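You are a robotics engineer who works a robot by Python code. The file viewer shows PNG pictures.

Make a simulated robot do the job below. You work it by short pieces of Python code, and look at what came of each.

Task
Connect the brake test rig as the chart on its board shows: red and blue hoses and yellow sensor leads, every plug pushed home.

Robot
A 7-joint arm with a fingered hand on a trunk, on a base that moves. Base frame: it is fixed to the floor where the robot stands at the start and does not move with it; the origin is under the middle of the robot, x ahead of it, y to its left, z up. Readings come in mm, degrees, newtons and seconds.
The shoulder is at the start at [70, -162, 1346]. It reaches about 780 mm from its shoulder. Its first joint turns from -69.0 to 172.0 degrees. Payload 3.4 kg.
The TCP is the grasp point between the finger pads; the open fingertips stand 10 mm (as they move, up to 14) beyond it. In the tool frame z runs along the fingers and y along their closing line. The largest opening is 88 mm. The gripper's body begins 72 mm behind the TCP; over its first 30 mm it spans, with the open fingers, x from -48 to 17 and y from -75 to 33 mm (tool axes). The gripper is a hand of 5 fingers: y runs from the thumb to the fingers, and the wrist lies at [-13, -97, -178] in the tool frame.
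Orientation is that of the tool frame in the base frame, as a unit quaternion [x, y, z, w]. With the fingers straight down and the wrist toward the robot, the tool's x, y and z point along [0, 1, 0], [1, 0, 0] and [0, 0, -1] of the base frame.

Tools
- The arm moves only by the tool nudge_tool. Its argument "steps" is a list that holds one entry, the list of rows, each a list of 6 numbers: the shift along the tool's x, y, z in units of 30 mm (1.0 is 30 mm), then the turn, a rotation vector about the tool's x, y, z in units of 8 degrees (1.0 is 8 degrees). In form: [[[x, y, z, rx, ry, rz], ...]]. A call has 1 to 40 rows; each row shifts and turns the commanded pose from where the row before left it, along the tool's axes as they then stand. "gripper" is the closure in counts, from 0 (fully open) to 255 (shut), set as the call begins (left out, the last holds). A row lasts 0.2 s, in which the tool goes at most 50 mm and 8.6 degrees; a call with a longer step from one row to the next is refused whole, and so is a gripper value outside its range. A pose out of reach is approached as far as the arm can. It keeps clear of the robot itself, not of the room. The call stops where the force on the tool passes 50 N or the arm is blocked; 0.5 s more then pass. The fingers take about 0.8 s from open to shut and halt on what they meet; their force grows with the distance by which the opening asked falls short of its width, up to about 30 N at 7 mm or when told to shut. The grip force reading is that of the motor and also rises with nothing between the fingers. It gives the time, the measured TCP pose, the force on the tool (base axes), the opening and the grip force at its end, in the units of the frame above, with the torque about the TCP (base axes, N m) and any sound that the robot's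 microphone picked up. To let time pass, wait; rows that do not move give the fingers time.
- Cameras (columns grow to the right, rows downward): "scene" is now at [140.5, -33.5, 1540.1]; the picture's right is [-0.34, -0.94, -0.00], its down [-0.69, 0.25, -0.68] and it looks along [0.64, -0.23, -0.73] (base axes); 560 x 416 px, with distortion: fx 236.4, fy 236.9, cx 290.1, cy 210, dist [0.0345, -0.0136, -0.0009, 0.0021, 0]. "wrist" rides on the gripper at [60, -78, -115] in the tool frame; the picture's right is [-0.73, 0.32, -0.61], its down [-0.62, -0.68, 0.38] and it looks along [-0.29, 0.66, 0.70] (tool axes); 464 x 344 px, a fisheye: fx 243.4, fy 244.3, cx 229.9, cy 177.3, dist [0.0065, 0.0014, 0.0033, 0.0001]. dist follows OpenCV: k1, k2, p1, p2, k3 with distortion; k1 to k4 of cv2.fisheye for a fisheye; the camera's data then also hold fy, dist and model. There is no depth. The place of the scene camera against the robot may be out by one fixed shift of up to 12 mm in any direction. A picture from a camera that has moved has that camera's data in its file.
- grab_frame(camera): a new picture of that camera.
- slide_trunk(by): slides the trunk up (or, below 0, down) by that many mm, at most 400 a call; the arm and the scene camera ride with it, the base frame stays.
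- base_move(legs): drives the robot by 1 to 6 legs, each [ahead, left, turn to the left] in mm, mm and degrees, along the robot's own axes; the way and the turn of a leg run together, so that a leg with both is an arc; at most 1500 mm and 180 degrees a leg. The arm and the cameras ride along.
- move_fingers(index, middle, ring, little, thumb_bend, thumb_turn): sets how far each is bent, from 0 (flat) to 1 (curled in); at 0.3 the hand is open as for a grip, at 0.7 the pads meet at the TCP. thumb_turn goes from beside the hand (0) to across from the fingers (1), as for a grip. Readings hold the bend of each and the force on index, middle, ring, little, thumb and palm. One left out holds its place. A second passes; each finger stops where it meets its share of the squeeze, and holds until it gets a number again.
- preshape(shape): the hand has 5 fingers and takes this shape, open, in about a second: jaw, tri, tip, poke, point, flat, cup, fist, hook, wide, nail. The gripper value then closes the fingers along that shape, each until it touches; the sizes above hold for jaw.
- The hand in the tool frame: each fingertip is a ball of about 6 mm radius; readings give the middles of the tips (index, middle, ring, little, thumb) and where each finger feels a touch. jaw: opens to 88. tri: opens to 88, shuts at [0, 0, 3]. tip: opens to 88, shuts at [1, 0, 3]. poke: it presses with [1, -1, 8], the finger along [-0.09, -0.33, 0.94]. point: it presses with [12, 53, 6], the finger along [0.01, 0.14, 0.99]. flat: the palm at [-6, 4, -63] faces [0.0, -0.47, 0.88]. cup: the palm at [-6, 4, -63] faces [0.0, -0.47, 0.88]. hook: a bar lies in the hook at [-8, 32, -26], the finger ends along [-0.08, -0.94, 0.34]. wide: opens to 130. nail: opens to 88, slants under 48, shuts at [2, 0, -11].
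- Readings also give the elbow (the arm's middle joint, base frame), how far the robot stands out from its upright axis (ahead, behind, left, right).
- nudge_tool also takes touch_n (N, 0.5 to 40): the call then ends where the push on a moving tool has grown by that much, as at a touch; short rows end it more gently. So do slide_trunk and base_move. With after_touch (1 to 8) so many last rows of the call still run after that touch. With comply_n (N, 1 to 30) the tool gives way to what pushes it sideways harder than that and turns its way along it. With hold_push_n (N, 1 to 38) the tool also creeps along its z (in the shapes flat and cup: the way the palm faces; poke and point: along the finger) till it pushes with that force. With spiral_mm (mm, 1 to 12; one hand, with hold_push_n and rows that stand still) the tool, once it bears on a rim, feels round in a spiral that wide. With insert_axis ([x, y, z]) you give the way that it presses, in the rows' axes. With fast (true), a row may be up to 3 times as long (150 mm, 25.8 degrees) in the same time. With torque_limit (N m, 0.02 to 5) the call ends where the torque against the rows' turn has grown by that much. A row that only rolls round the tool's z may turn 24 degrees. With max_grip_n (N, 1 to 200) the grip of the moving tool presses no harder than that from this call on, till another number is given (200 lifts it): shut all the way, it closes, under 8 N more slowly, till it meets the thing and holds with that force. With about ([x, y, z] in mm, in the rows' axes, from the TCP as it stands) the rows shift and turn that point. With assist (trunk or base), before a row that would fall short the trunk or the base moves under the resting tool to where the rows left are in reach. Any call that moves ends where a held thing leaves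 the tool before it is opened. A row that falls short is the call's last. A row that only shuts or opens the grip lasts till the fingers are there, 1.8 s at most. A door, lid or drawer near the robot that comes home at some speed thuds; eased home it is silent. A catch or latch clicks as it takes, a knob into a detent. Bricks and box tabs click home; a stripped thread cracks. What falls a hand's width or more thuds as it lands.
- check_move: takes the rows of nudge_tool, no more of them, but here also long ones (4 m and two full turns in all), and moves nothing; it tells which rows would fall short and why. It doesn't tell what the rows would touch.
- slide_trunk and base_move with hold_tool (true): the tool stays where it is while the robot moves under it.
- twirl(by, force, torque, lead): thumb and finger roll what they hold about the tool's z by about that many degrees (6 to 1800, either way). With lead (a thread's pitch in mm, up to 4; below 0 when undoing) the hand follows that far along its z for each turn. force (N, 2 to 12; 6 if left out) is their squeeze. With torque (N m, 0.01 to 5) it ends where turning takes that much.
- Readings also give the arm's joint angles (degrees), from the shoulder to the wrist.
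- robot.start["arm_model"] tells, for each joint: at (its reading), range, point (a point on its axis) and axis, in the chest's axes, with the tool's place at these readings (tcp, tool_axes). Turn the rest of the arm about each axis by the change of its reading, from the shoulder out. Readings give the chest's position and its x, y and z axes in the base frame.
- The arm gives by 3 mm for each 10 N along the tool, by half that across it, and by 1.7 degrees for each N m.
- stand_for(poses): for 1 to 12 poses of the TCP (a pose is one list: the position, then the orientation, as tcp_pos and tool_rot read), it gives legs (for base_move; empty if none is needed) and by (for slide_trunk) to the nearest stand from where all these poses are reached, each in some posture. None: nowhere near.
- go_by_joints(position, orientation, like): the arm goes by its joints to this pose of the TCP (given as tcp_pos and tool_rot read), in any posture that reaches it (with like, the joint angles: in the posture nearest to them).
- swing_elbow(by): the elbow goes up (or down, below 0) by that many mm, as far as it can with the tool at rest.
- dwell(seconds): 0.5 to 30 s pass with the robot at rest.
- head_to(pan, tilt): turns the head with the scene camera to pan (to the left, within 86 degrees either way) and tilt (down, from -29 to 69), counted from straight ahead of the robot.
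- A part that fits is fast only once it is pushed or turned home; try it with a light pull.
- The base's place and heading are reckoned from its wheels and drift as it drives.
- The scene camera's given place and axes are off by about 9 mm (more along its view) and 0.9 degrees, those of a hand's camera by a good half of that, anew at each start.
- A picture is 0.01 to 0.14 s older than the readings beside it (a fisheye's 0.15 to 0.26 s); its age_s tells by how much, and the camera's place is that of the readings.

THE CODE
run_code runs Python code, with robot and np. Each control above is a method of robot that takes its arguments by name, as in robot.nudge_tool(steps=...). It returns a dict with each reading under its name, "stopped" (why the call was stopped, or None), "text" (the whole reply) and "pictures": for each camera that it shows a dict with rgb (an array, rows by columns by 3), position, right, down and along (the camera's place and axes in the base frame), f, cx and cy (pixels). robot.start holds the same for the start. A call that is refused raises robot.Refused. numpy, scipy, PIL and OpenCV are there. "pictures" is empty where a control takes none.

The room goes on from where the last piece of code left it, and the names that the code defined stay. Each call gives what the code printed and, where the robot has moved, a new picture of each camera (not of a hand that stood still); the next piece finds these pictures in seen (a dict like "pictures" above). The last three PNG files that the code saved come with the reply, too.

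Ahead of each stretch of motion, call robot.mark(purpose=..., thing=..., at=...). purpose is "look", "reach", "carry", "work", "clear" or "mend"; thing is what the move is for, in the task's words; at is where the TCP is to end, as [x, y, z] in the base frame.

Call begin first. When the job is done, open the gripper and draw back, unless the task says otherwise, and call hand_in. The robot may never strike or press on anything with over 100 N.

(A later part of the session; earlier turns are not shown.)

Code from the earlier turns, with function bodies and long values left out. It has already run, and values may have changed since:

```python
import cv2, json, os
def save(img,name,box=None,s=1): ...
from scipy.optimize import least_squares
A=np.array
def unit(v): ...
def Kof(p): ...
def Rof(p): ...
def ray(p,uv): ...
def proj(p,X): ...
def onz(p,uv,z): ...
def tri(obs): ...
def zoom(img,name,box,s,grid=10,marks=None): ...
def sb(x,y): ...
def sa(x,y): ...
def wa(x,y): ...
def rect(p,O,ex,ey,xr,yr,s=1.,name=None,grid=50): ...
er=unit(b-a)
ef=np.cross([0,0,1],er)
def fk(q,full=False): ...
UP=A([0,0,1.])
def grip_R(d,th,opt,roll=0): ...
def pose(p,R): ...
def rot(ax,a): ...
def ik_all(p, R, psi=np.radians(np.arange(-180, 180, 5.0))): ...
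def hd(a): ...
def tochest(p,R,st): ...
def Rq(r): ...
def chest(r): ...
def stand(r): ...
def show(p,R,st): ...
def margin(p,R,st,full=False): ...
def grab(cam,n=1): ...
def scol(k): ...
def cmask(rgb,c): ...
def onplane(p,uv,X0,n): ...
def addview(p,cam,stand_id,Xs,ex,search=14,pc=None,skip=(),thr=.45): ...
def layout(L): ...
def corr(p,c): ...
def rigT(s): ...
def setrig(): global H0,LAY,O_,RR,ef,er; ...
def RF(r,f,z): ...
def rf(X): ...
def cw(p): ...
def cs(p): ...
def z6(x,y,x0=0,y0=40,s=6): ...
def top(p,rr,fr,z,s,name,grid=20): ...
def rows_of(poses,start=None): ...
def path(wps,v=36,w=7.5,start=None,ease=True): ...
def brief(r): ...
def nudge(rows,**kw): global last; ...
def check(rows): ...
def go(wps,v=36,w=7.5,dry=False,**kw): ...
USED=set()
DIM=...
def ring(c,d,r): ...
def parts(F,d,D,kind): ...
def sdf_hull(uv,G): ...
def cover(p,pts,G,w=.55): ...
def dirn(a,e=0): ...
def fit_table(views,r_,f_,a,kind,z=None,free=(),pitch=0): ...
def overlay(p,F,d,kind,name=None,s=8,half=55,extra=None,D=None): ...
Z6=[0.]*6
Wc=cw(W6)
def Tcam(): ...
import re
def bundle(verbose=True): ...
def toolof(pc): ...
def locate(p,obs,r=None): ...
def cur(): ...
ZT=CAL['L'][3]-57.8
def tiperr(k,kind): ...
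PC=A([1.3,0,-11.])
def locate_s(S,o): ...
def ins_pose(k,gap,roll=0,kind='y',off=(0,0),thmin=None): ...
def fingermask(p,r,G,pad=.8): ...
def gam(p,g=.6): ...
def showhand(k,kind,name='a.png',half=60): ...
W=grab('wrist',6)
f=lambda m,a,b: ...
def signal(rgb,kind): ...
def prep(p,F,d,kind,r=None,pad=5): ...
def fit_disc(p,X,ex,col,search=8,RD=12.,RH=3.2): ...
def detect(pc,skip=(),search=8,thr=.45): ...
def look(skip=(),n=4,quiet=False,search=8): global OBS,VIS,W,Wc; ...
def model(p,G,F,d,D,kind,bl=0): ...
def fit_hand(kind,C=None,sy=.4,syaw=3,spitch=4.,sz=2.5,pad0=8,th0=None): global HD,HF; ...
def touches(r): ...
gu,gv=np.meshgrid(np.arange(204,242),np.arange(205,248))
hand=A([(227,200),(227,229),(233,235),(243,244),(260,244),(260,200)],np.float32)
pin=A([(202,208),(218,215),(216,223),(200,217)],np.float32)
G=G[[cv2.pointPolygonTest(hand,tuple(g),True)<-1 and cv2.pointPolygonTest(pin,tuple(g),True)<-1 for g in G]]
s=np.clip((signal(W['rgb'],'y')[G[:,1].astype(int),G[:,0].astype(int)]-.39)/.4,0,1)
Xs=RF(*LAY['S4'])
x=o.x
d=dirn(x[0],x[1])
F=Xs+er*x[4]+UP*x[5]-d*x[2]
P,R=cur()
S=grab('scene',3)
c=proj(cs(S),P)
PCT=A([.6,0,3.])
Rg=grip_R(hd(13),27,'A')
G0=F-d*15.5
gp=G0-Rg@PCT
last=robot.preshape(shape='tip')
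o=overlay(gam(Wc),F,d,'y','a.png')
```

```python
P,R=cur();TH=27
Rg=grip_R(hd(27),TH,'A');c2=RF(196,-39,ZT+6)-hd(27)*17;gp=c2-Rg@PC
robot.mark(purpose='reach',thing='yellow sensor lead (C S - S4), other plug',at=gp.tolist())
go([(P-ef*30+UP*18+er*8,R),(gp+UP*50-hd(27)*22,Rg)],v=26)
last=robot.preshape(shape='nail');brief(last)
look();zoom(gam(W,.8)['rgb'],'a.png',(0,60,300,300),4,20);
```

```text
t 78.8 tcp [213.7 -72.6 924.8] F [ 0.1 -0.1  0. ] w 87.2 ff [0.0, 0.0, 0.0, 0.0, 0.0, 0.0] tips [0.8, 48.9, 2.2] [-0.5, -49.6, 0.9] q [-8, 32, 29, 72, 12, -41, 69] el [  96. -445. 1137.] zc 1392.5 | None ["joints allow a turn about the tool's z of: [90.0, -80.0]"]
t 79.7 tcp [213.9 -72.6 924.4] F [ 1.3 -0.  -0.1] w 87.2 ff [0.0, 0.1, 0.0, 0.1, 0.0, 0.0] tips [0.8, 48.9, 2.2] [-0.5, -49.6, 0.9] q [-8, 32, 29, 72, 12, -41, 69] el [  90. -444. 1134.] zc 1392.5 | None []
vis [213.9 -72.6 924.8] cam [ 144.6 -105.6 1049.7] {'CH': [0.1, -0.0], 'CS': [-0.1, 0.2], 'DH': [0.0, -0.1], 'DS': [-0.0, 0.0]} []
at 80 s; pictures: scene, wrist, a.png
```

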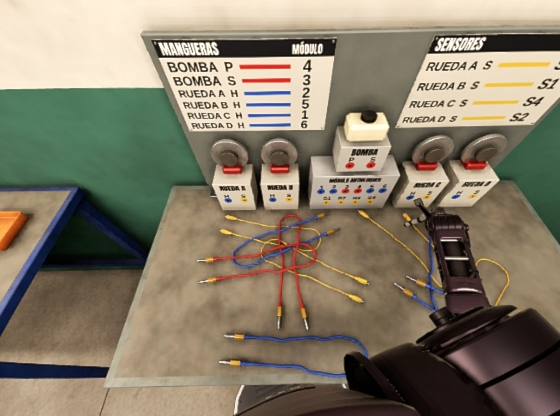

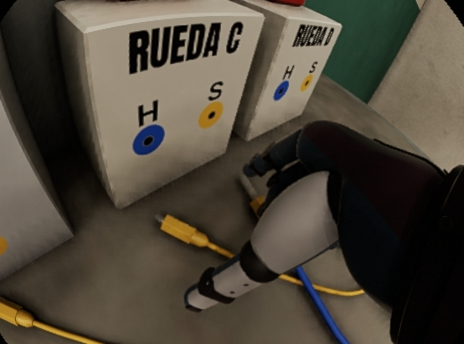

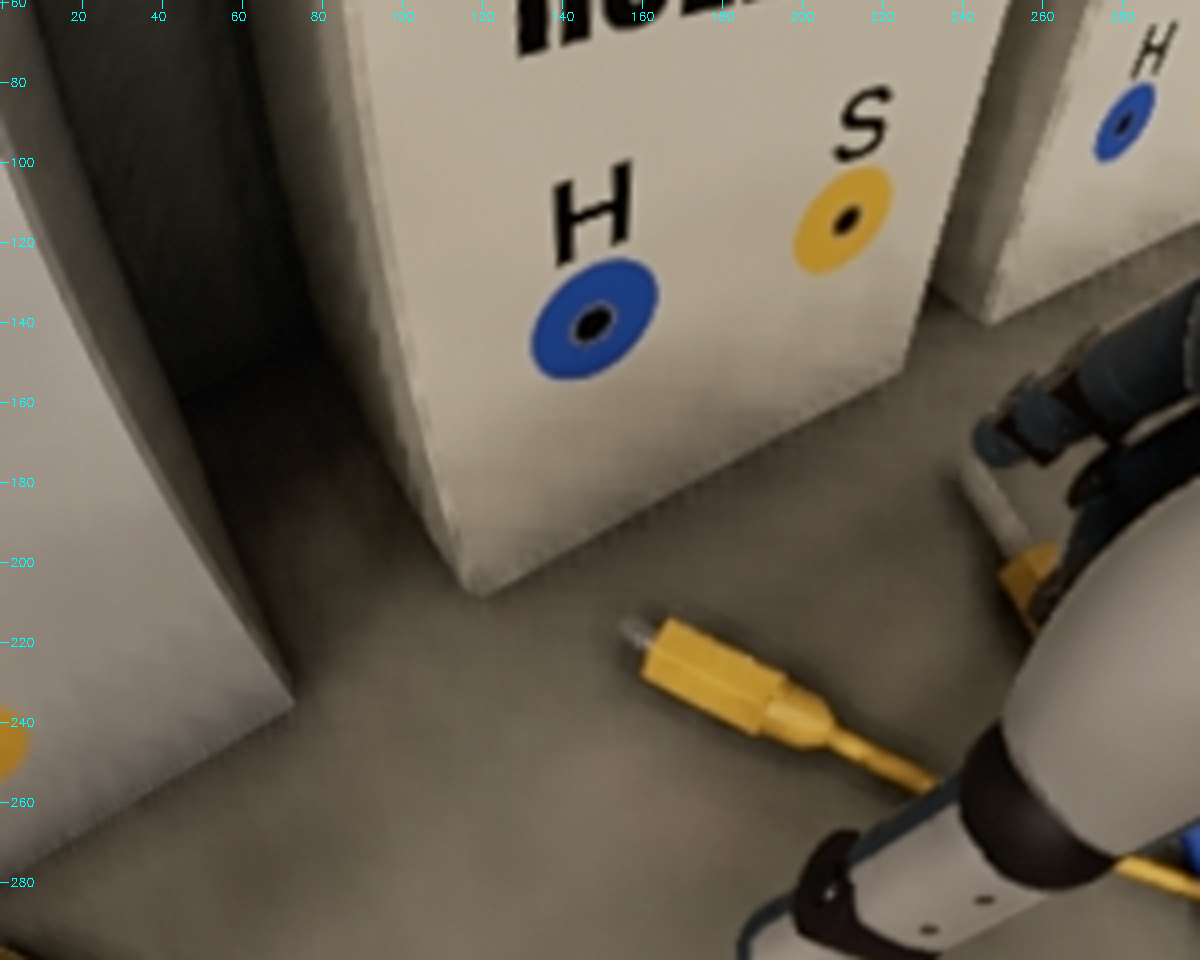

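```python
def fit_table(views,r_,f_,a,kind,z=None,free=(),pitch=0):
    D=dict(DIM[kind]);z=z or ZT+D['rb']-.2;fk_=[k for k in free if k in D];x=A([r_,f_,a,z,pitch,.5]+[D[k] for k in fk_],float)
    for pad in(9,4):
        data=[(p,)+prep(p,RF(x[0],x[1],x[3]),dirn(x[2],x[4]),kind,r,pad) for p,r in views]
        def res(x):
            D.update(zip(fk_,x[6:]));return np.concatenate([model(p,G,RF(x[0],x[1],x[3]),dirn(x[2],x[4]),D,kind,x[5])-s for p,G,s in data]+[[(x[3]-z)*(.01 if 'z' in free else 30),(x[4]-pitch)*(.03 if 'pitch' in free else 30),(x[5]-.4)*(30 if 'rb' in free else .7)]])
        o=least_squares(res,x,loss='soft_l1',f_scale=.4,max_nfev=40);x=o.x
    print('plug',x.round(2).tolist(),'rms %.3f'%np.std(o.fun));return RF(x[0],x[1],x[3]),dirn(x[2],x[4]),x
F,d,x=fit_table([(Wc,last)],197,-40,27,'y');overlay(Wc,F,d,'y','a.png')
GB=16.;Rg=grip_R(d,TH,'A');gp=F-d*GB-Rg@PC
robot.mark(purpose='reach',thing='yellow sensor lead (C S - S4), other plug',at=gp.tolist())
go([(gp+UP*22-d*5,Rg)],v=14,gripper=188)
go([(gp+UP*10,Rg),(gp-UP*4,Rg)],v=4,touch_n=3.5)
look();F,d,x=fit_table([(Wc,last)],x[0],x[1],x[2],'y');P,R=cur();print(R.T@(F-d*GB-P),R.T@d*100)
overlay(Wc,F,d,'y','b.png');
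```

```text
plug [193.85, -33.4, 25.25, 886.37, -0.0, 1.75] rms 0.115
t 80.9 tcp [199.4 -46.9 897.7] F [-0.  -0.2 -0.2] w 29.1 ff [0.0, 0.0, 0.0, 0.1, 0.1, 0.1] tips [0.7, 18.0, -10.7] [1.6, -22.3, -12.3] q [2, 30, 27, 60, 5, -36, 71] el [  70. -408. 1130.] zc 1392.5 | None ["joints allow a turn about the tool's z of: [70.0, -60.0]"]
t 83.1 tcp [199.1 -44.2 877.2] F [-0.1  0.2  1.1] w 23.1 ff [0.4, 0.4, 0.0, 0.0, 0.0, 0.0] tips [2.2, 18.8, -10.1] [2.1, -18.6, -12.3] q [5, 30, 26, 52, 3, -31, 70] el [  64. -395. 1132.] zc 1392.4 | stopped in row 8: the force on the tool changed by as much as was asked; the commanded pose now lies on the row's line, as far along as the tool got ['touch: [[-1.8, 13.8, -4.9], [-9.6, 0.8, -20.3], -, -, -]', "joints allow a turn about the tool's z of: [60.0, -50.0]", "stopped in row 8: the force on the tool changed by as much as was asked; the commanded pose now lies on the row's line, as far along as the tool got"]
vis [199.3 -44.2 877.3] cam [ 128.6  -74.5 1002. ] {'CH': [-0.0, -0.1], 'CS': [-0.1, 0.1], 'DH': [0.1, -0.1], 'DS': [0.0, 0.0]} []
plug [194.32, -33.16, 21.72, 886.37, 0.0, 2.21] rms 0.134
[ 0.7 -0.7 -9.9] [89.2  6.1 44.9]
at 83 s; pictures: scene, wrist, a.png, b.png
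```

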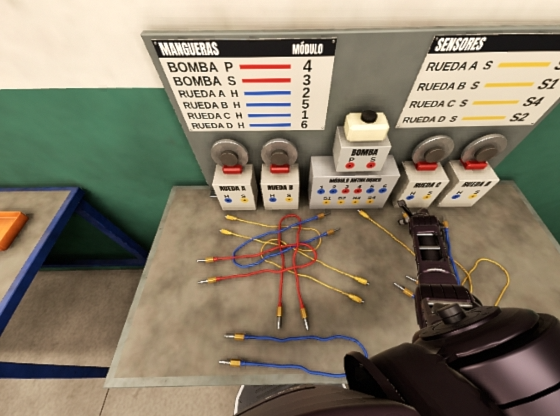

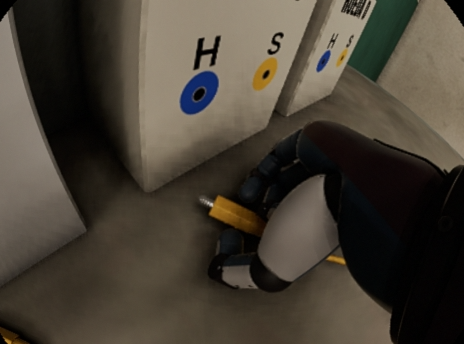

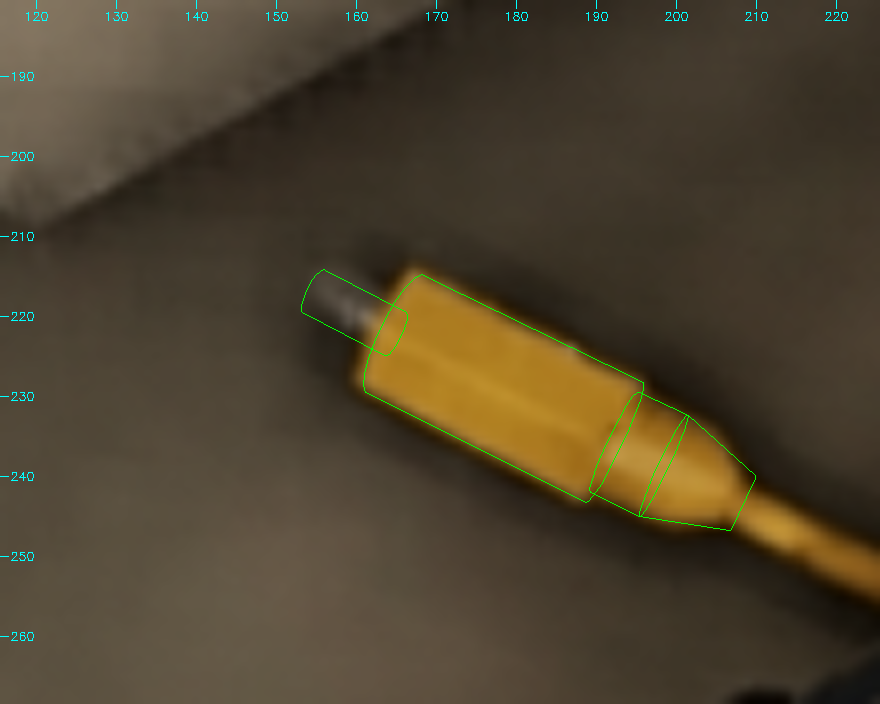

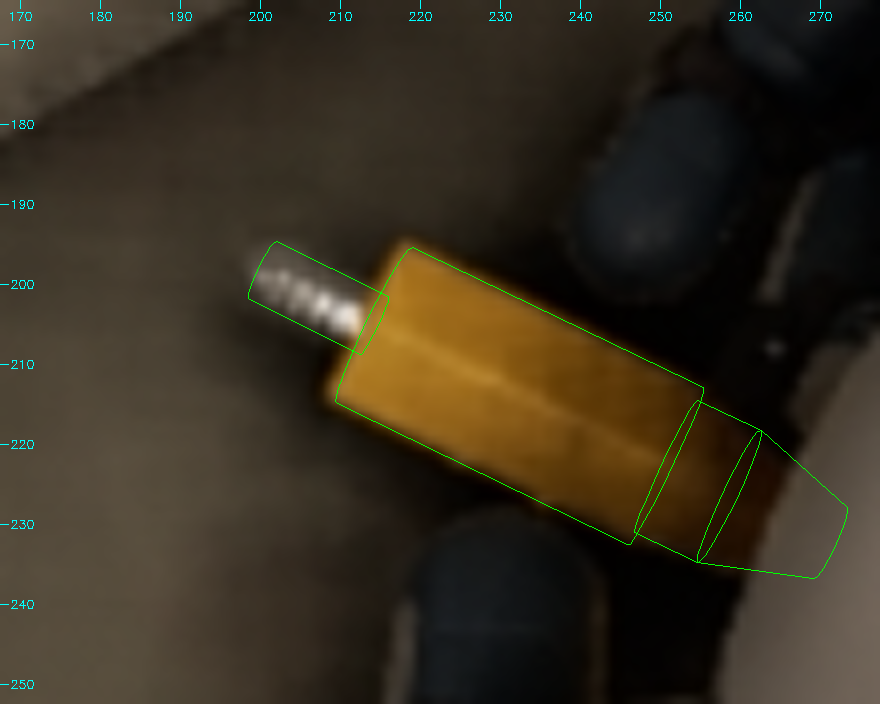

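```python
dn=(R.T@-UP).tolist()
robot.mark(purpose='reach',thing='yellow sensor lead (C S - S4), other plug',at=P.tolist())
nudge([Z6]*5,gripper=255,max_grip_n=12,hold_push_n=3,insert_axis=dn)
P,R=cur()
HF=A([15.3,-1.8,.2]);HD=unit([np.cos(.44),0,np.sin(.44)])
pt,Rt=ins_pose('CS',14)
robot.mark(purpose='carry',thing='yellow sensor lead plug to C S',at=pt.tolist())
P,R=A(last['tcp_pos']),Rq(last)
pre=[(P+UP*h,R) for h in(1.5,3,4,4.5,5,9)]
nudge(rows_of(pre+path([(P+UP*30,R),(pt-ef*6-er*6,Rt),(pt,Rt)],v=14,w=6,start=pre[-1])))
look();fit_hand('y');tiperr('CS','y');showhand('CS','y')
```

```text
t 85.5 tcp [199.3 -44.  874.7] F [-0.2  0.8  2.8] w 7.3 ff [9.8, 0.1, 0.0, 0.0, 12.1, 0.0] tips [5.1, 7.0, -11.4] [2.4, -12.8, -12.9] q [6, 30, 26, 51, 3, -31, 70] el [  60. -392. 1132.] zc 1392.5 | None ['mean force: [0.54, 0.11, 2.82]', 'touch: [[4.3, 3.5, -11.6], -, -, -, [1.6, -9.5, -9.9]]', "joints allow a turn about the tool's z of: [50.0, -50.0]"]
t 88.7 tcp [260.9 -37.1 930.3] F [-0.   0.6  0. ] w 6.9 ff [4.2, 0.0, 0.0, 0.0, 4.2, 0.0] tips [3.2, 7.6, -9.9] [2.8, -12.8, -10.7] q [15, 30, 35, 52, -18, -50, 89] el [  53. -355. 1146.] zc 1390.9 | None ['touch: [[3.1, 4.7, -10.9], -, -, -, [2.0, -9.3, -10.2]]', "joints allow a turn about the tool's z of: [40.0, -90.0]"]
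vis [259.7 -36.2 930.6] cam [ 183.1  -29.9 1055.4] {'CH': [0.1, -0.1], 'CS': [-0.1, 0.2], 'DH': [0.0, -0.1]} []
in hand F [17.  -1.7 -4.5] pitch 19.8 yaw 2.5 pinch [ 2.9 -2.4 -9.6] back 15.0 tip [25.5 -1.3 -1.4] bl 0.3 rms 0.15
tip-socket [0.42, -13.7, 4.56] yaw -2.5 pitch 5.3
at 89 s; pictures: scene, wrist, a.png
```

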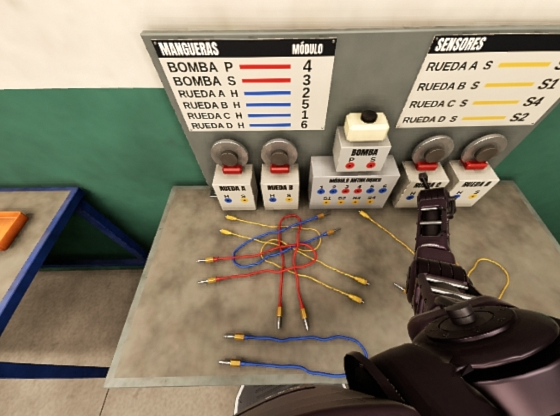

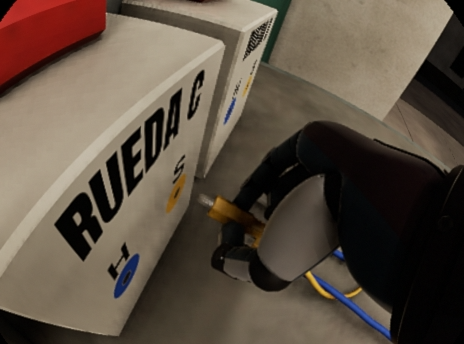

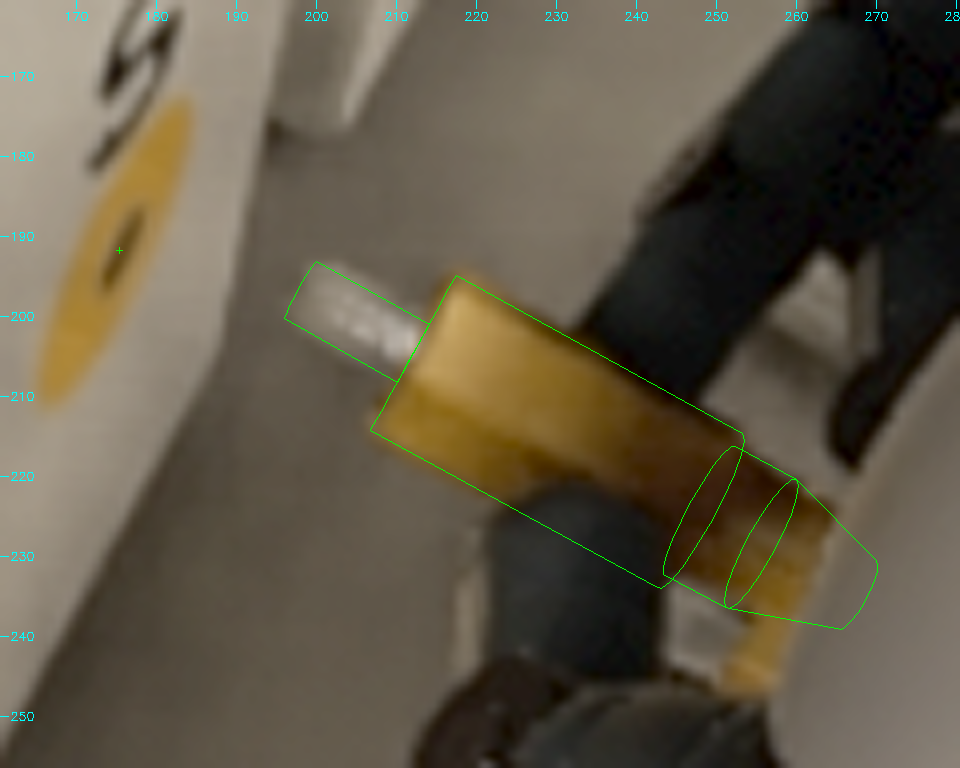

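```python
DIM['y']['Lp']=9.5
pt,Rt=ins_pose('CS',3.5)
robot.mark(purpose='carry',thing='yellow sensor lead plug to C S',at=pt.tolist())
nudge(rows_of(path([(pt,Rt)],v=5,w=3)))
look(n=6);fit_hand('y');e=tiperr('CS','y');showhand('CS','y',half=45)
zoom(gam(W)['rgb'],'b.png',(180,180,270,245),12,10);
```

```text
t 89.8 tcp [258.9 -28.  928.4] F [0.5 1.  0.4] w 6.9 ff [4.3, 0.1, 0.0, 0.1, 4.3, 0.1] tips [3.2, 7.6, -9.9] [2.2, -12.8, -12.1] q [20, 33, 32, 45, -18, -51, 85] el [  55. -334. 1161.] zc 1390.9 | None ['touch: [[3.1, 3.9, -11.3], -, -, -, [1.2, -9.2, -11.7]]', "joints allow a turn about the tool's z of: [20.0, -60.0]"]
vis [260.  -27.1 928.6] cam [ 182.   -12.7 1051.8] {'CH': [0.0, 0.0]} []
in hand F [17.  -2.4 -5.2] pitch 18.4 yaw 0.2 pinch [ 3.  -2.4 -9.9] back 14.8 tip [26.  -2.4 -2.2] bl 0.1 rms 0.13
tip-socket [-1.43, -3.5, 1.32] yaw 2.4 pitch 1.4
at 90 s; pictures: scene, wrist, a.png, b.png
```

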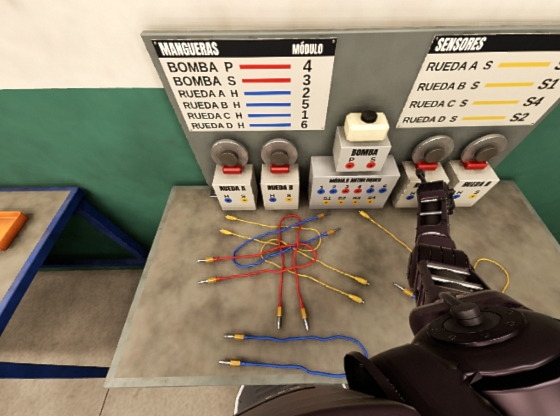

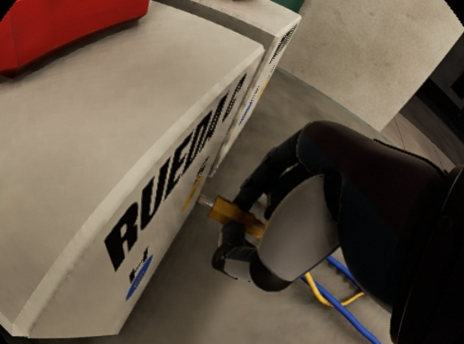

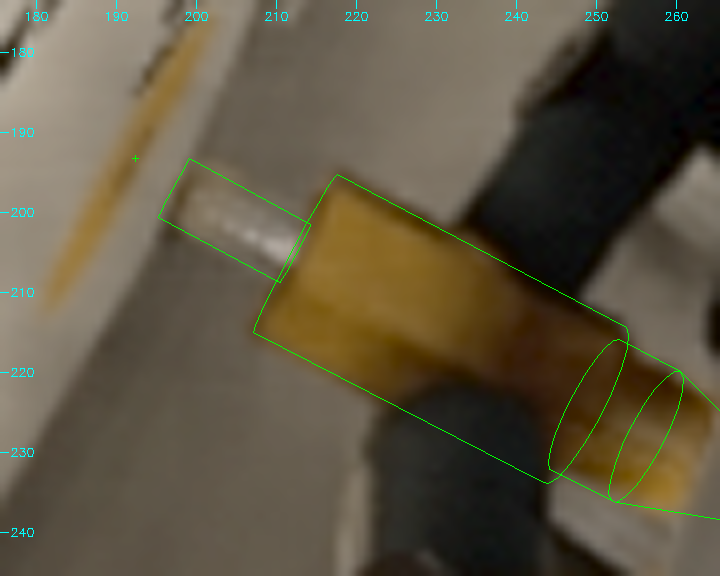

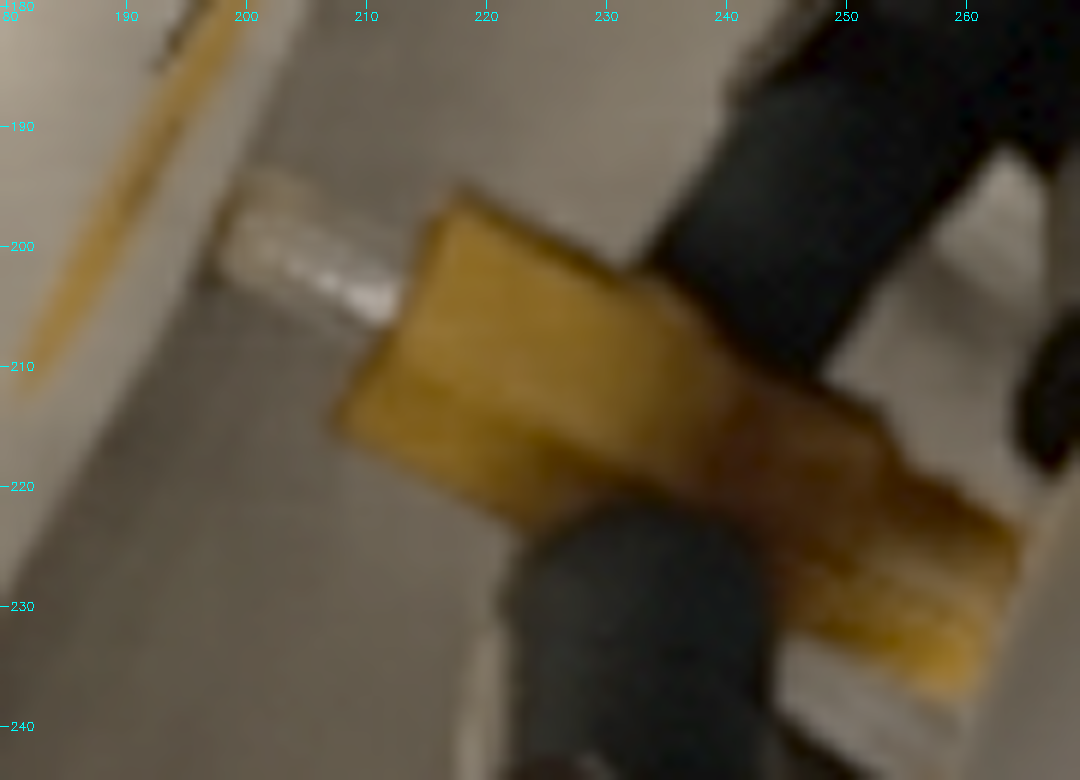

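```python
def cmask(rgb,c):
    x=rgb.astype(float)+4;R,G,B=x[...,0],x[...,1],x[...,2]
    if c=='b': return (B>1.15*R)&(B>1.05*G)&(B>30)
    if c=='r': return (R>1.6*G)&(R>1.6*B)&(R>40)
    return (R>1.5*B)&(G>1.25*B)&(G>.6*R)&(R>50)
print(fit_disc(Wc,RF(*LAY['CS']),er,'y',5))
OBS['CS']=A([191.3,194.5]);Wc=locate(W,OBS,last);VIS=(last['time_s'],)+toolof(Wc);e=tiperr('CS','y')
P,R=cur();pt,Rt=ins_pose('CS',2)
robot.mark(purpose='work',thing='yellow sensor lead plug into C S',at=(pt+ef*11).tolist())
nudge(rows_of([(pt,Rt),(pt,Rt)]+[(pt+ef*1.2*i,Rt) for i in range(1,13)]),touch_n=5)
print(last['wrist_torque'])
look();fit_hand('y');tiperr('CS','y');showhand('CS','y')
```

```text
None
tip-socket [-1.73, -3.87, 3.24] yaw 2.2 pitch 1.3
t 92.5 tcp [261.6 -21.2 924.9] F [ 0.8 -3.7 -1.5] w 5.4 ff [10.6, 0.0, 0.0, 0.1, 10.2, 0.0] tips [5.2, 8.5, -9.5] [0.9, -10.8, -12.6] q [26, 34, 30, 35, -22, -50, 89] el [  51. -314. 1181.] zc 1391.0 | stopped in row 10: the force on the tool changed by as much as was asked; the commanded pose now lies on the row's line, as far along as the tool got ['touch: [[3.6, 5.1, -11.3], -, -, -, [2.0, -7.5, -10.6]]', "joints allow a turn about the tool's z of: [10.0, -60.0]", "stopped in row 10: the force on the tool changed by as much as was asked; the commanded pose now lies on the row's line, as far along as the tool got"]
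[-0.01, -0.05, -0.04]
vis [261.2 -21.1 924.9] cam [ 184.4   -0.5 1048. ] {} []
in hand F [15.5 -0.7 -4.5] pitch 21.4 yaw 1.1 pinch [ 3.  -1.  -9.5] back 13.4 tip [24.3 -0.6 -1.1] bl 0.2 rms 0.18
tip-socket [2.7, 1.59, -4.52] yaw -1.1 pitch -2.9
at 93 s; pictures: scene, wrist, a.png
```

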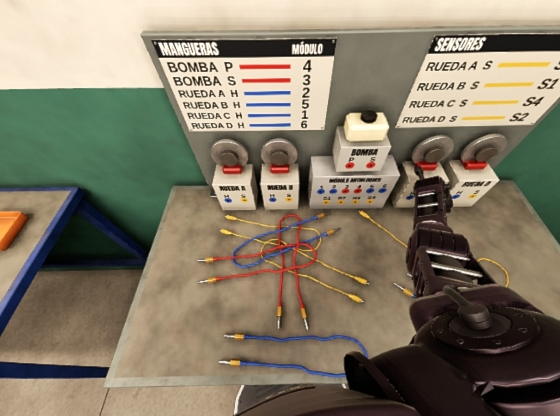

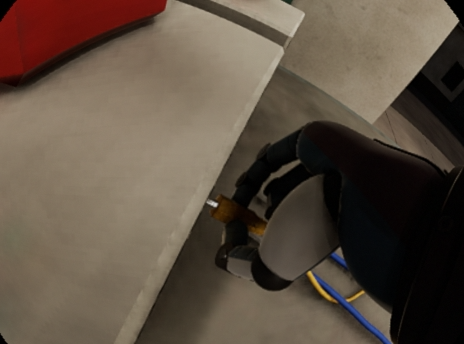

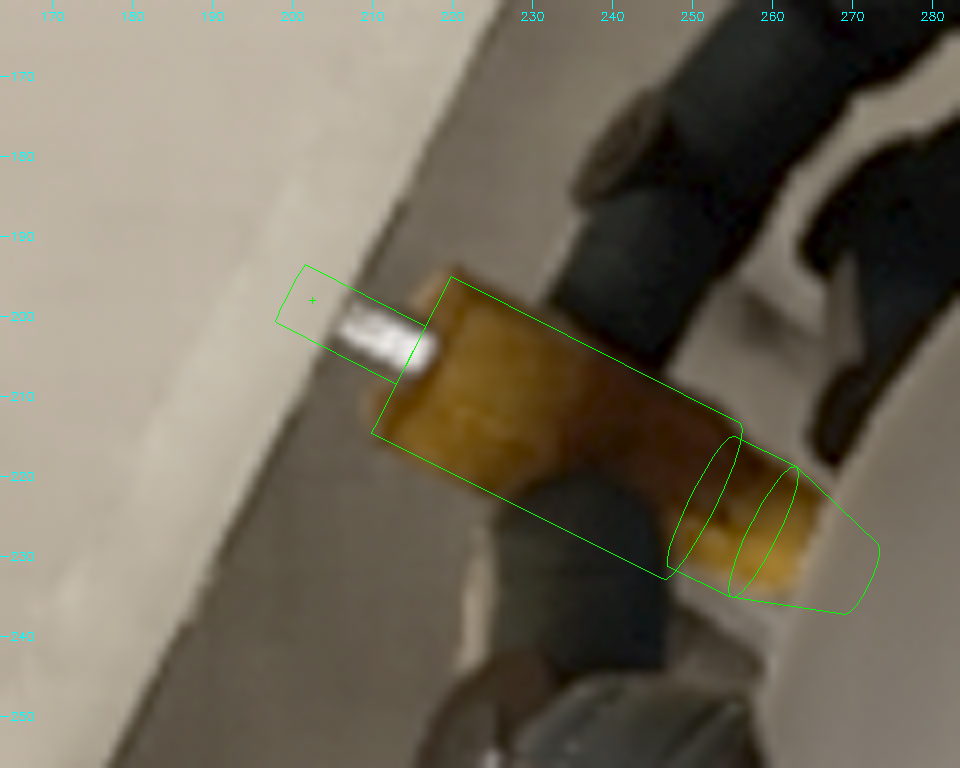

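```python
P,R=cur();ax=(R.T@ef).tolist();p0=P.copy()
dv=-er*1.8+UP*3.2
nudge(rows_of([(P+dv*i/4,R) for i in range(1,5)])+[Z6]*4,hold_push_n=4,insert_axis=ax)
print(last['wrist_torque'])
look();P,R=cur();print((P-p0)@RR);zoom(gam(W)['rgb'],'a.png',(180,175,280,250),10,10);
```

```text
t 94.7 tcp [257.1 -22.2 926.6] F [-0.4 -4.  -1.5] w 6.4 ff [11.7, 0.0, 0.0, 0.0, 11.3, 0.1] tips [2.6, 7.1, -10.7] [4.1, -11.3, -11.6] q [25, 34, 30, 39, -21, -51, 87] el [  51. -314. 1176.] zc 1390.8 | None ['mean force: [-5.84, -1.12, -2.07]', 'touch: [[2.8, 3.9, -10.8], -, -, -, [3.1, -8.1, -11.0]]', "joints allow a turn about the tool's z of: [10.0, -60.0]"]
[-0.05, -0.05, -0.02]
vis [257.2 -22.3 927.3] cam [ 180.4   -1.9 1050.5] {} []
[-3.9 -1.2  2.4]
at 95 s; pictures: scene, wrist, a.png
```

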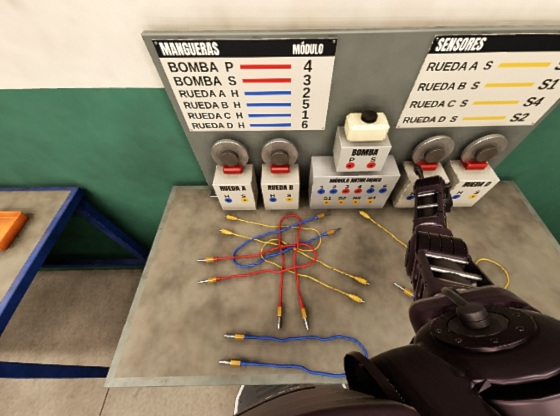

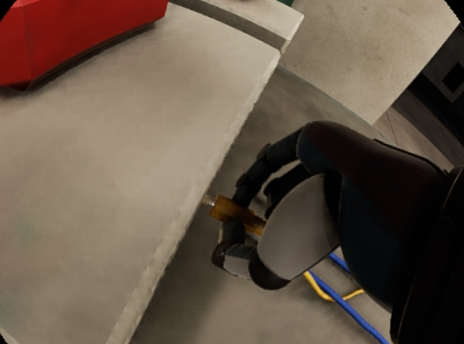

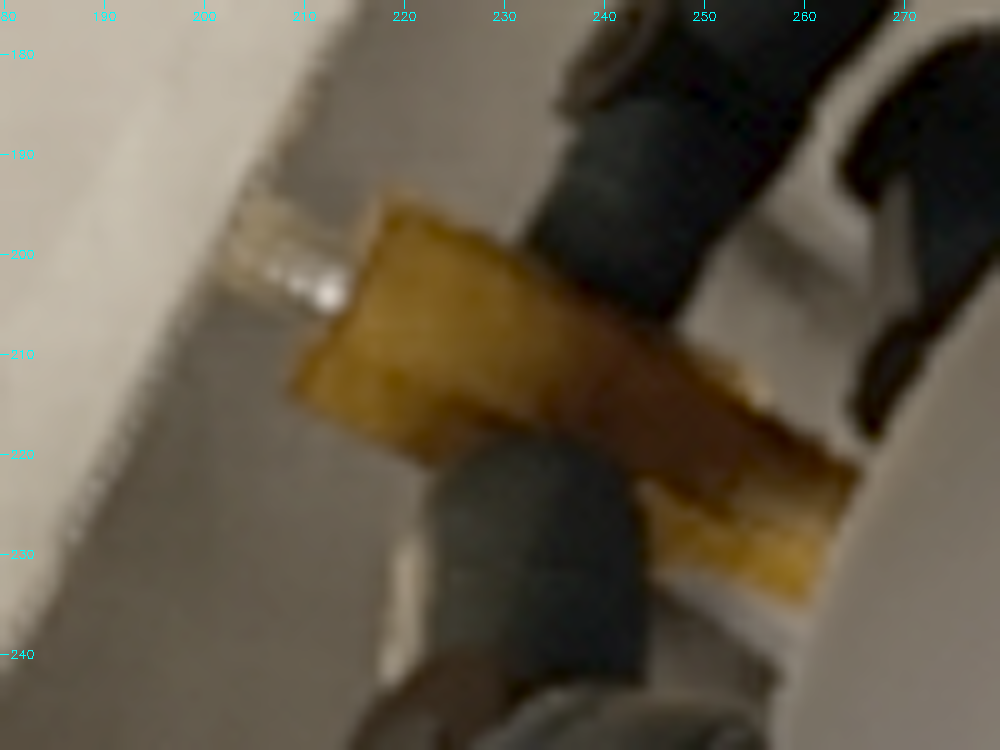

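```python
P,R=cur();p0=P.copy()
nudge(rows_of([(P+er*1.5,R)])+[Z6]*2,gripper=255,max_grip_n=35)
nudge([Z6]*7,hold_push_n=12,insert_axis=ax)
print(last['wrist_torque'])
look();P,R=cur();print((P-p0)@RR);zoom(gam(W)['rgb'],'a.png',(180,175,280,250),10,10);
```

```text
t 95.5 tcp [258.2 -22.4 927.5] F [-1.7 -2.9 -1.5] w 4.4 ff [26.8, 0.0, 0.0, 0.1, 28.4, 0.0] tips [2.6, 7.1, -10.7] [3.3, -11.2, -12.4] q [25, 34, 30, 38, -21, -51, 87] el [  53. -315. 1176.] zc 1390.8 | None ['mean force: [-2.44, 2.47, -1.18]', 'touch: [[3.3, 3.4, -10.8], -, -, -, [2.5, -7.9, -10.1]]', "joints allow a turn about the tool's z of: [10.0, -60.0]"]
t 97.1 tcp [259.9 -18.5 927.4] F [ -1.5 -11.5  -0.2] w 4.3 ff [27.1, 0.0, 0.1, 0.1, 29.5, 0.1] tips [2.6, 7.1, -10.7] [2.1, -11.0, -11.8] q [27, 35, 29, 34, -22, -49, 88] el [  52. -306. 1186.] zc 1390.8 | None ['mean force: [-6.55, 4.27, -0.91]', 'touch: [[2.7, 4.0, -11.5], -, -, -, [1.4, -8.2, -11.4]]', "joints allow a turn about the tool's z of: [10.0, -50.0]"]
[-0.07, -0.13, 0.02]
vis [259.7 -19.4 927.6] cam [ 183.     1.2 1050.8] {} []
[2.4 2.9 0.3]
at 97 s; pictures: scene, wrist, a.png
```

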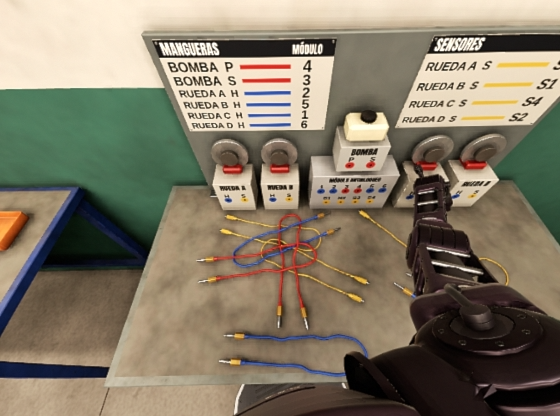

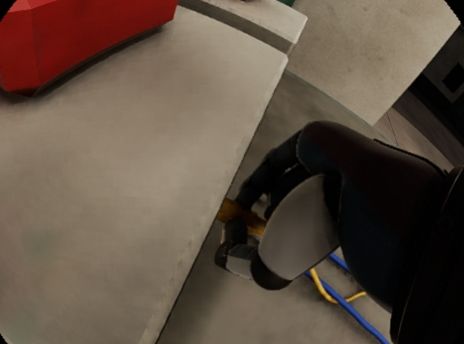

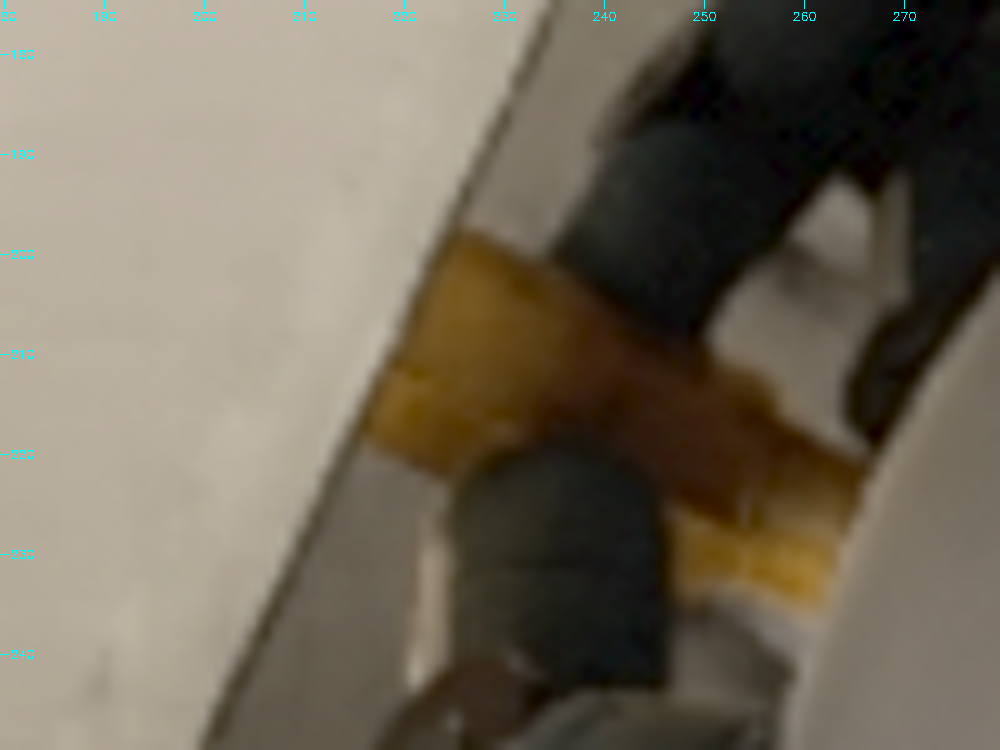

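```python
nudge([Z6]*7,hold_push_n=18,insert_axis=ax)
print(last['wrist_torque'])
look();P,R=cur();print((P-p0)@RR);zoom(gam(W)['rgb'],'a.png',(180,175,280,250),10,10);
S=grab('scene',3);c=proj(cs(S),P);zoom(gam(S,.8)['rgb'],'b.png',(c[0]-35,c[1]-40,c[0]+35,c[1]+25),12,10);
```

```text
t 98.9 tcp [259.7 -15.8 927.8] F [ -0.8 -14.7  -0.6] w 4.3 ff [27.4, 0.0, 0.0, 0.1, 30.2, 0.0] tips [2.6, 7.1, -10.7] [-0.8, -10.7, -11.9] q [29, 35, 28, 30, -23, -48, 89] el [  50. -300. 1189.] zc 1390.9 | None ['mean force: [-13.74, 6.24, -0.47]', 'touch: [[3.2, 5.0, -11.0], -, -, -, [-2.0, -7.2, -11.9]]', "joints allow a turn about the tool's z of: [0.0, -50.0]"]
[-0.05, -0.17, -0.1]
vis [259.9 -16.2 928. ] cam [ 183.5    4.4 1051.3] {} []
[2.7 6.1 0.6]
at 99 s; pictures: scene, wrist, a.png, b.png
```

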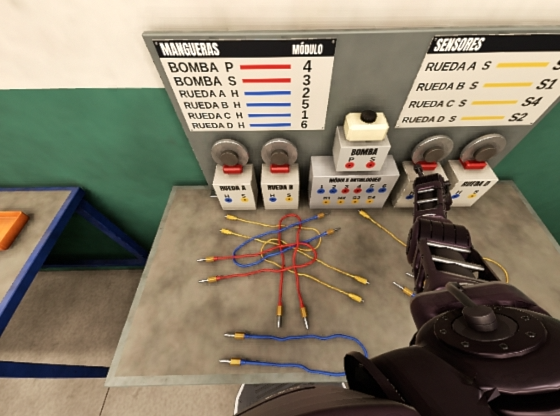

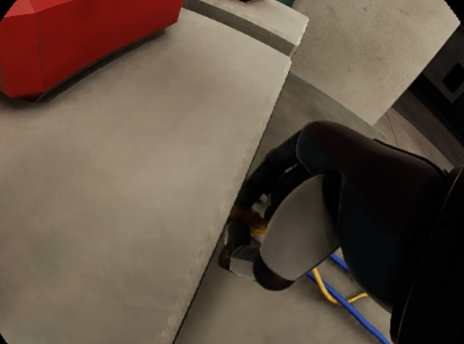

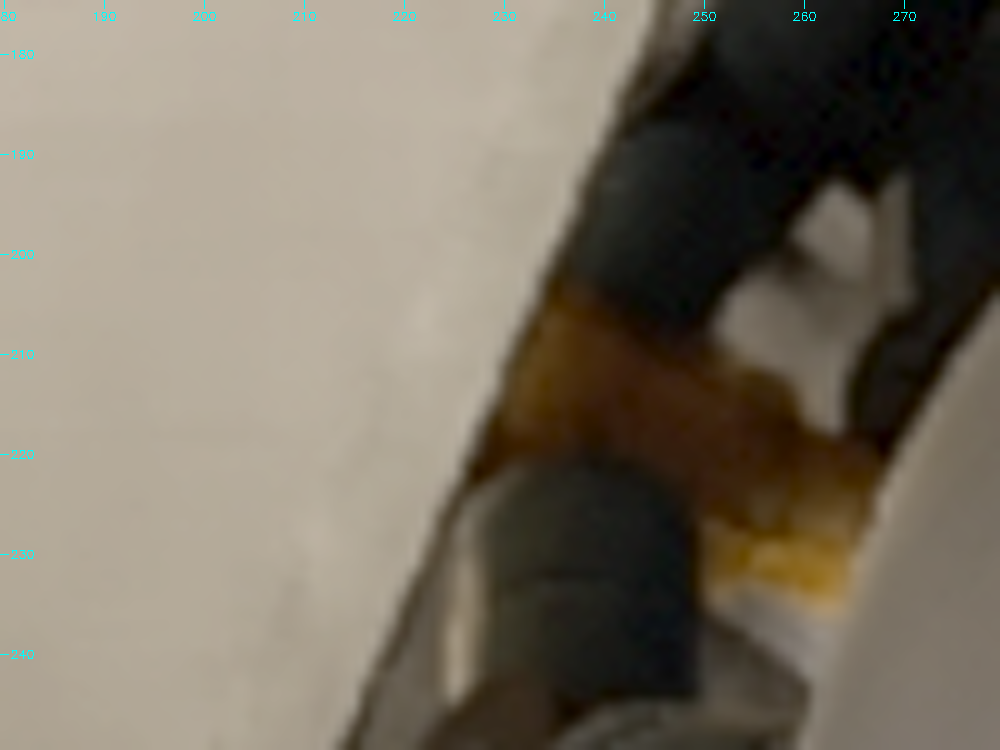

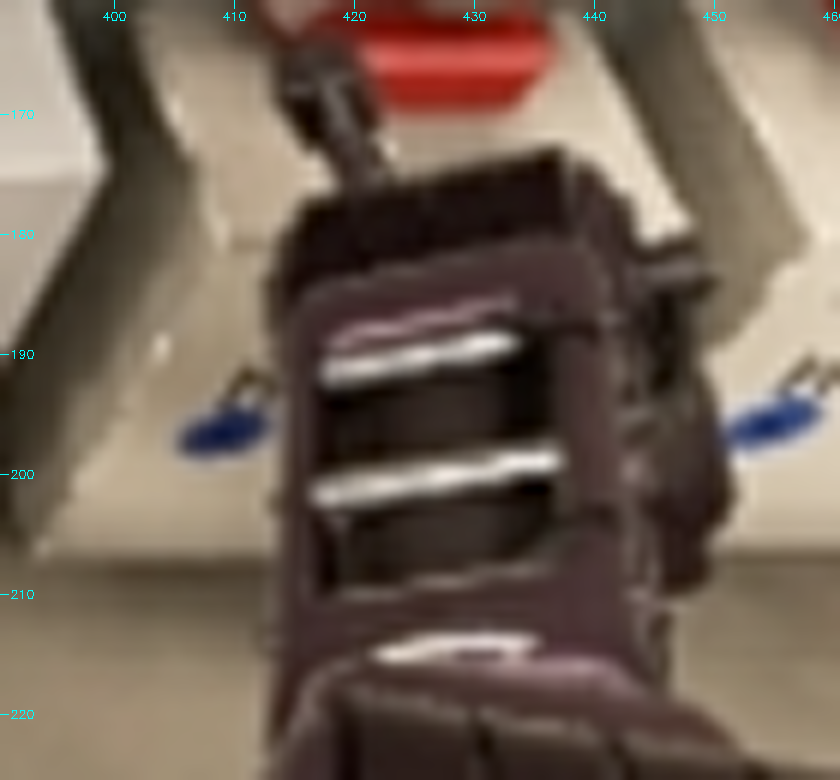

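```python
def mom(k):
    m=re.search(r'mean force: (\[.*\])',last['text']);Fv=A(eval(m.group(1))) if m else A(last['ft_force'])
    Fv=(Fv+A(last['ft_force']))/2;M=A(last['wrist_torque'])*1000+np.cross(cur()[0]-RF(*LAY[k]),Fv);print('F',Fv@RR,'M about hole',M@RR);return Fv@RR,M@RR
mom('CS')
nudge(rows_of([(P-er*.75,R),(P-er*1.5,R)])+[Z6]*8,hold_push_n=20,insert_axis=ax)
look();P,R=cur();mom('CS');print((P-p0)@RR);zoom(gam(W)['rgb'],'a.png',(180,175,280,250),10,10);
```

```text
F [ -0.8 -14.9  -0.5] M about hole [  33.4   25.2 -142.5]
t 101.4 tcp [260.  -13.3 928.8] F [  2.2 -18.5   0.6] w 4.2 ff [29.0, 0.0, 0.0, 0.0, 30.6, 0.0] tips [2.6, 7.1, -10.7] [-3.4, -10.2, -12.7] q [32, 36, 27, 26, -25, -46, 91] el [  52. -291. 1200.] zc 1391.5 | None ['mean force: [-16.96, 5.28, 0.33]', 'touch: [[2.5, 5.7, -11.2], -, -, -, [-3.4, -7.5, -13.1]]', "joints allow a turn about the tool's z of: [0.0, -50.0]"]
vis [260.1 -13.3 927.7] cam [ 183.6    7.7 1050.9] {} []
F [  1.7 -18.1   0.5] M about hole [ 22.7  24.4 -65.9]
[2.8 9.  0.3]
at 101 s; pictures: scene, wrist, a.png
```

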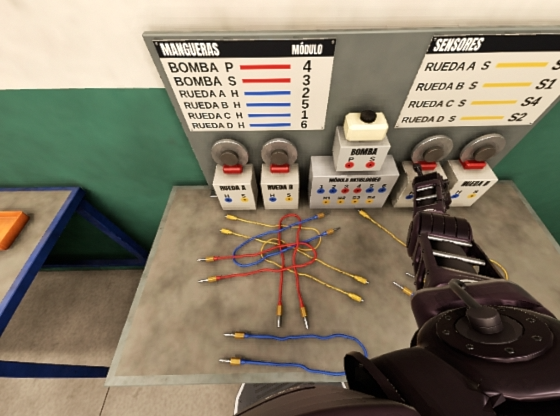

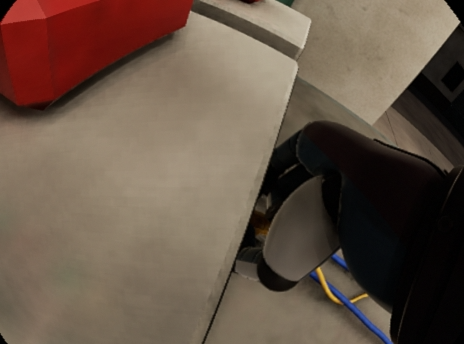

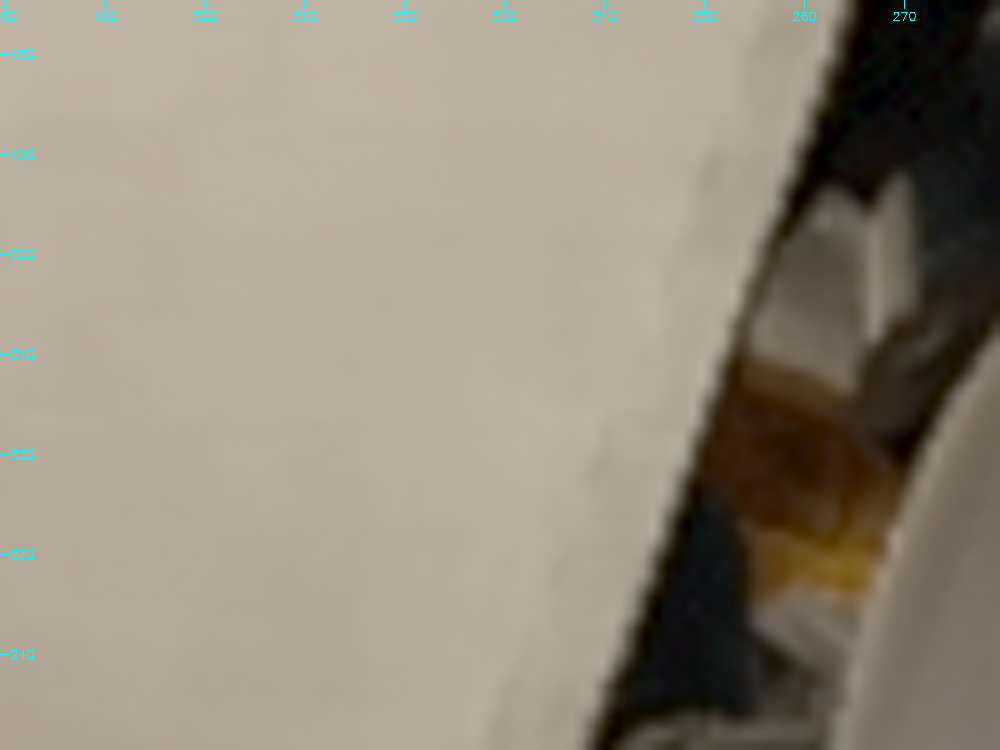

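```python
P,R=cur()
robot.mark(purpose='clear',thing='yellow sensor lead plug in C S',at=(P-ef*35+UP*15).tolist())
nudge(rows_of([(P-ef*3,R),(P-ef*6.5,R),(P-ef*6.5,R)]))
nudge([Z6]*2,gripper=185)
P,R=cur();R2=grip_R(hd(18),26,'A',-12)
go([(P-ef*8+UP*14,R),(P-ef*22+UP*20-er*5,R2)],v=10,w=6)
USED.add('CS');look();zoom(gam(W)['rgb'],'a.png',(130,150,270,260),9,10);
```

```text
t 102.1 tcp [259.2 -14.6 927.5] F [ 2.3 -9.4 -0.8] w 3.8 ff [30.0, 0.1, 0.0, 0.0, 28.6, 0.0] tips [2.9, 6.3, -10.3] [-3.4, -10.2, -12.7] q [29, 35, 28, 32, -23, -48, 89] el [  53. -299. 1190.] zc 1391.5 | None ['touch: [[3.4, 4.8, -10.7], -, -, -, [-2.3, -7.0, -12.3]]', "joints allow a turn about the tool's z of: [10.0, -50.0]"]
t 105.5 tcp [258.9 -14.3 927.8] F [0.3 0.6 0.6] w 24.5 ff [0.0, 0.3, 0.0, 0.0, 0.0, 0.0] tips [1.4, 17.8, -10.1] [1.3, -19.1, -11.3] q [28, 35, 29, 34, -22, -49, 88] el [  51. -305. 1185.] zc 1391.1 | None ['mean force: [-0.38, 0.08, 0.51]', "joints allow a turn about the tool's z of: [10.0, -60.0]"]
t 107.8 tcp [252.3 -34.8 948. ] F [ 0.6  0.1 -0.5] w 24.5 ff [0.0, 0.0, 0.1, 0.0, 0.0, 0.1] tips [1.4, 17.8, -10.1] [1.3, -19.1, -11.3] q [4, 30, 32, 63, -16, -38, 80] el [  63. -397. 1132.] zc 1391.1 | None ["joints allow a turn about the tool's z of: [70.0, -80.0]"]
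vis [252.4 -34.3 948.5] cam [ 154.8  -62.5 1054. ] {'CH': [0.0, 0.0]} ['DH', 'DS']
at 108 s; pictures: scene, wrist, a.png
```

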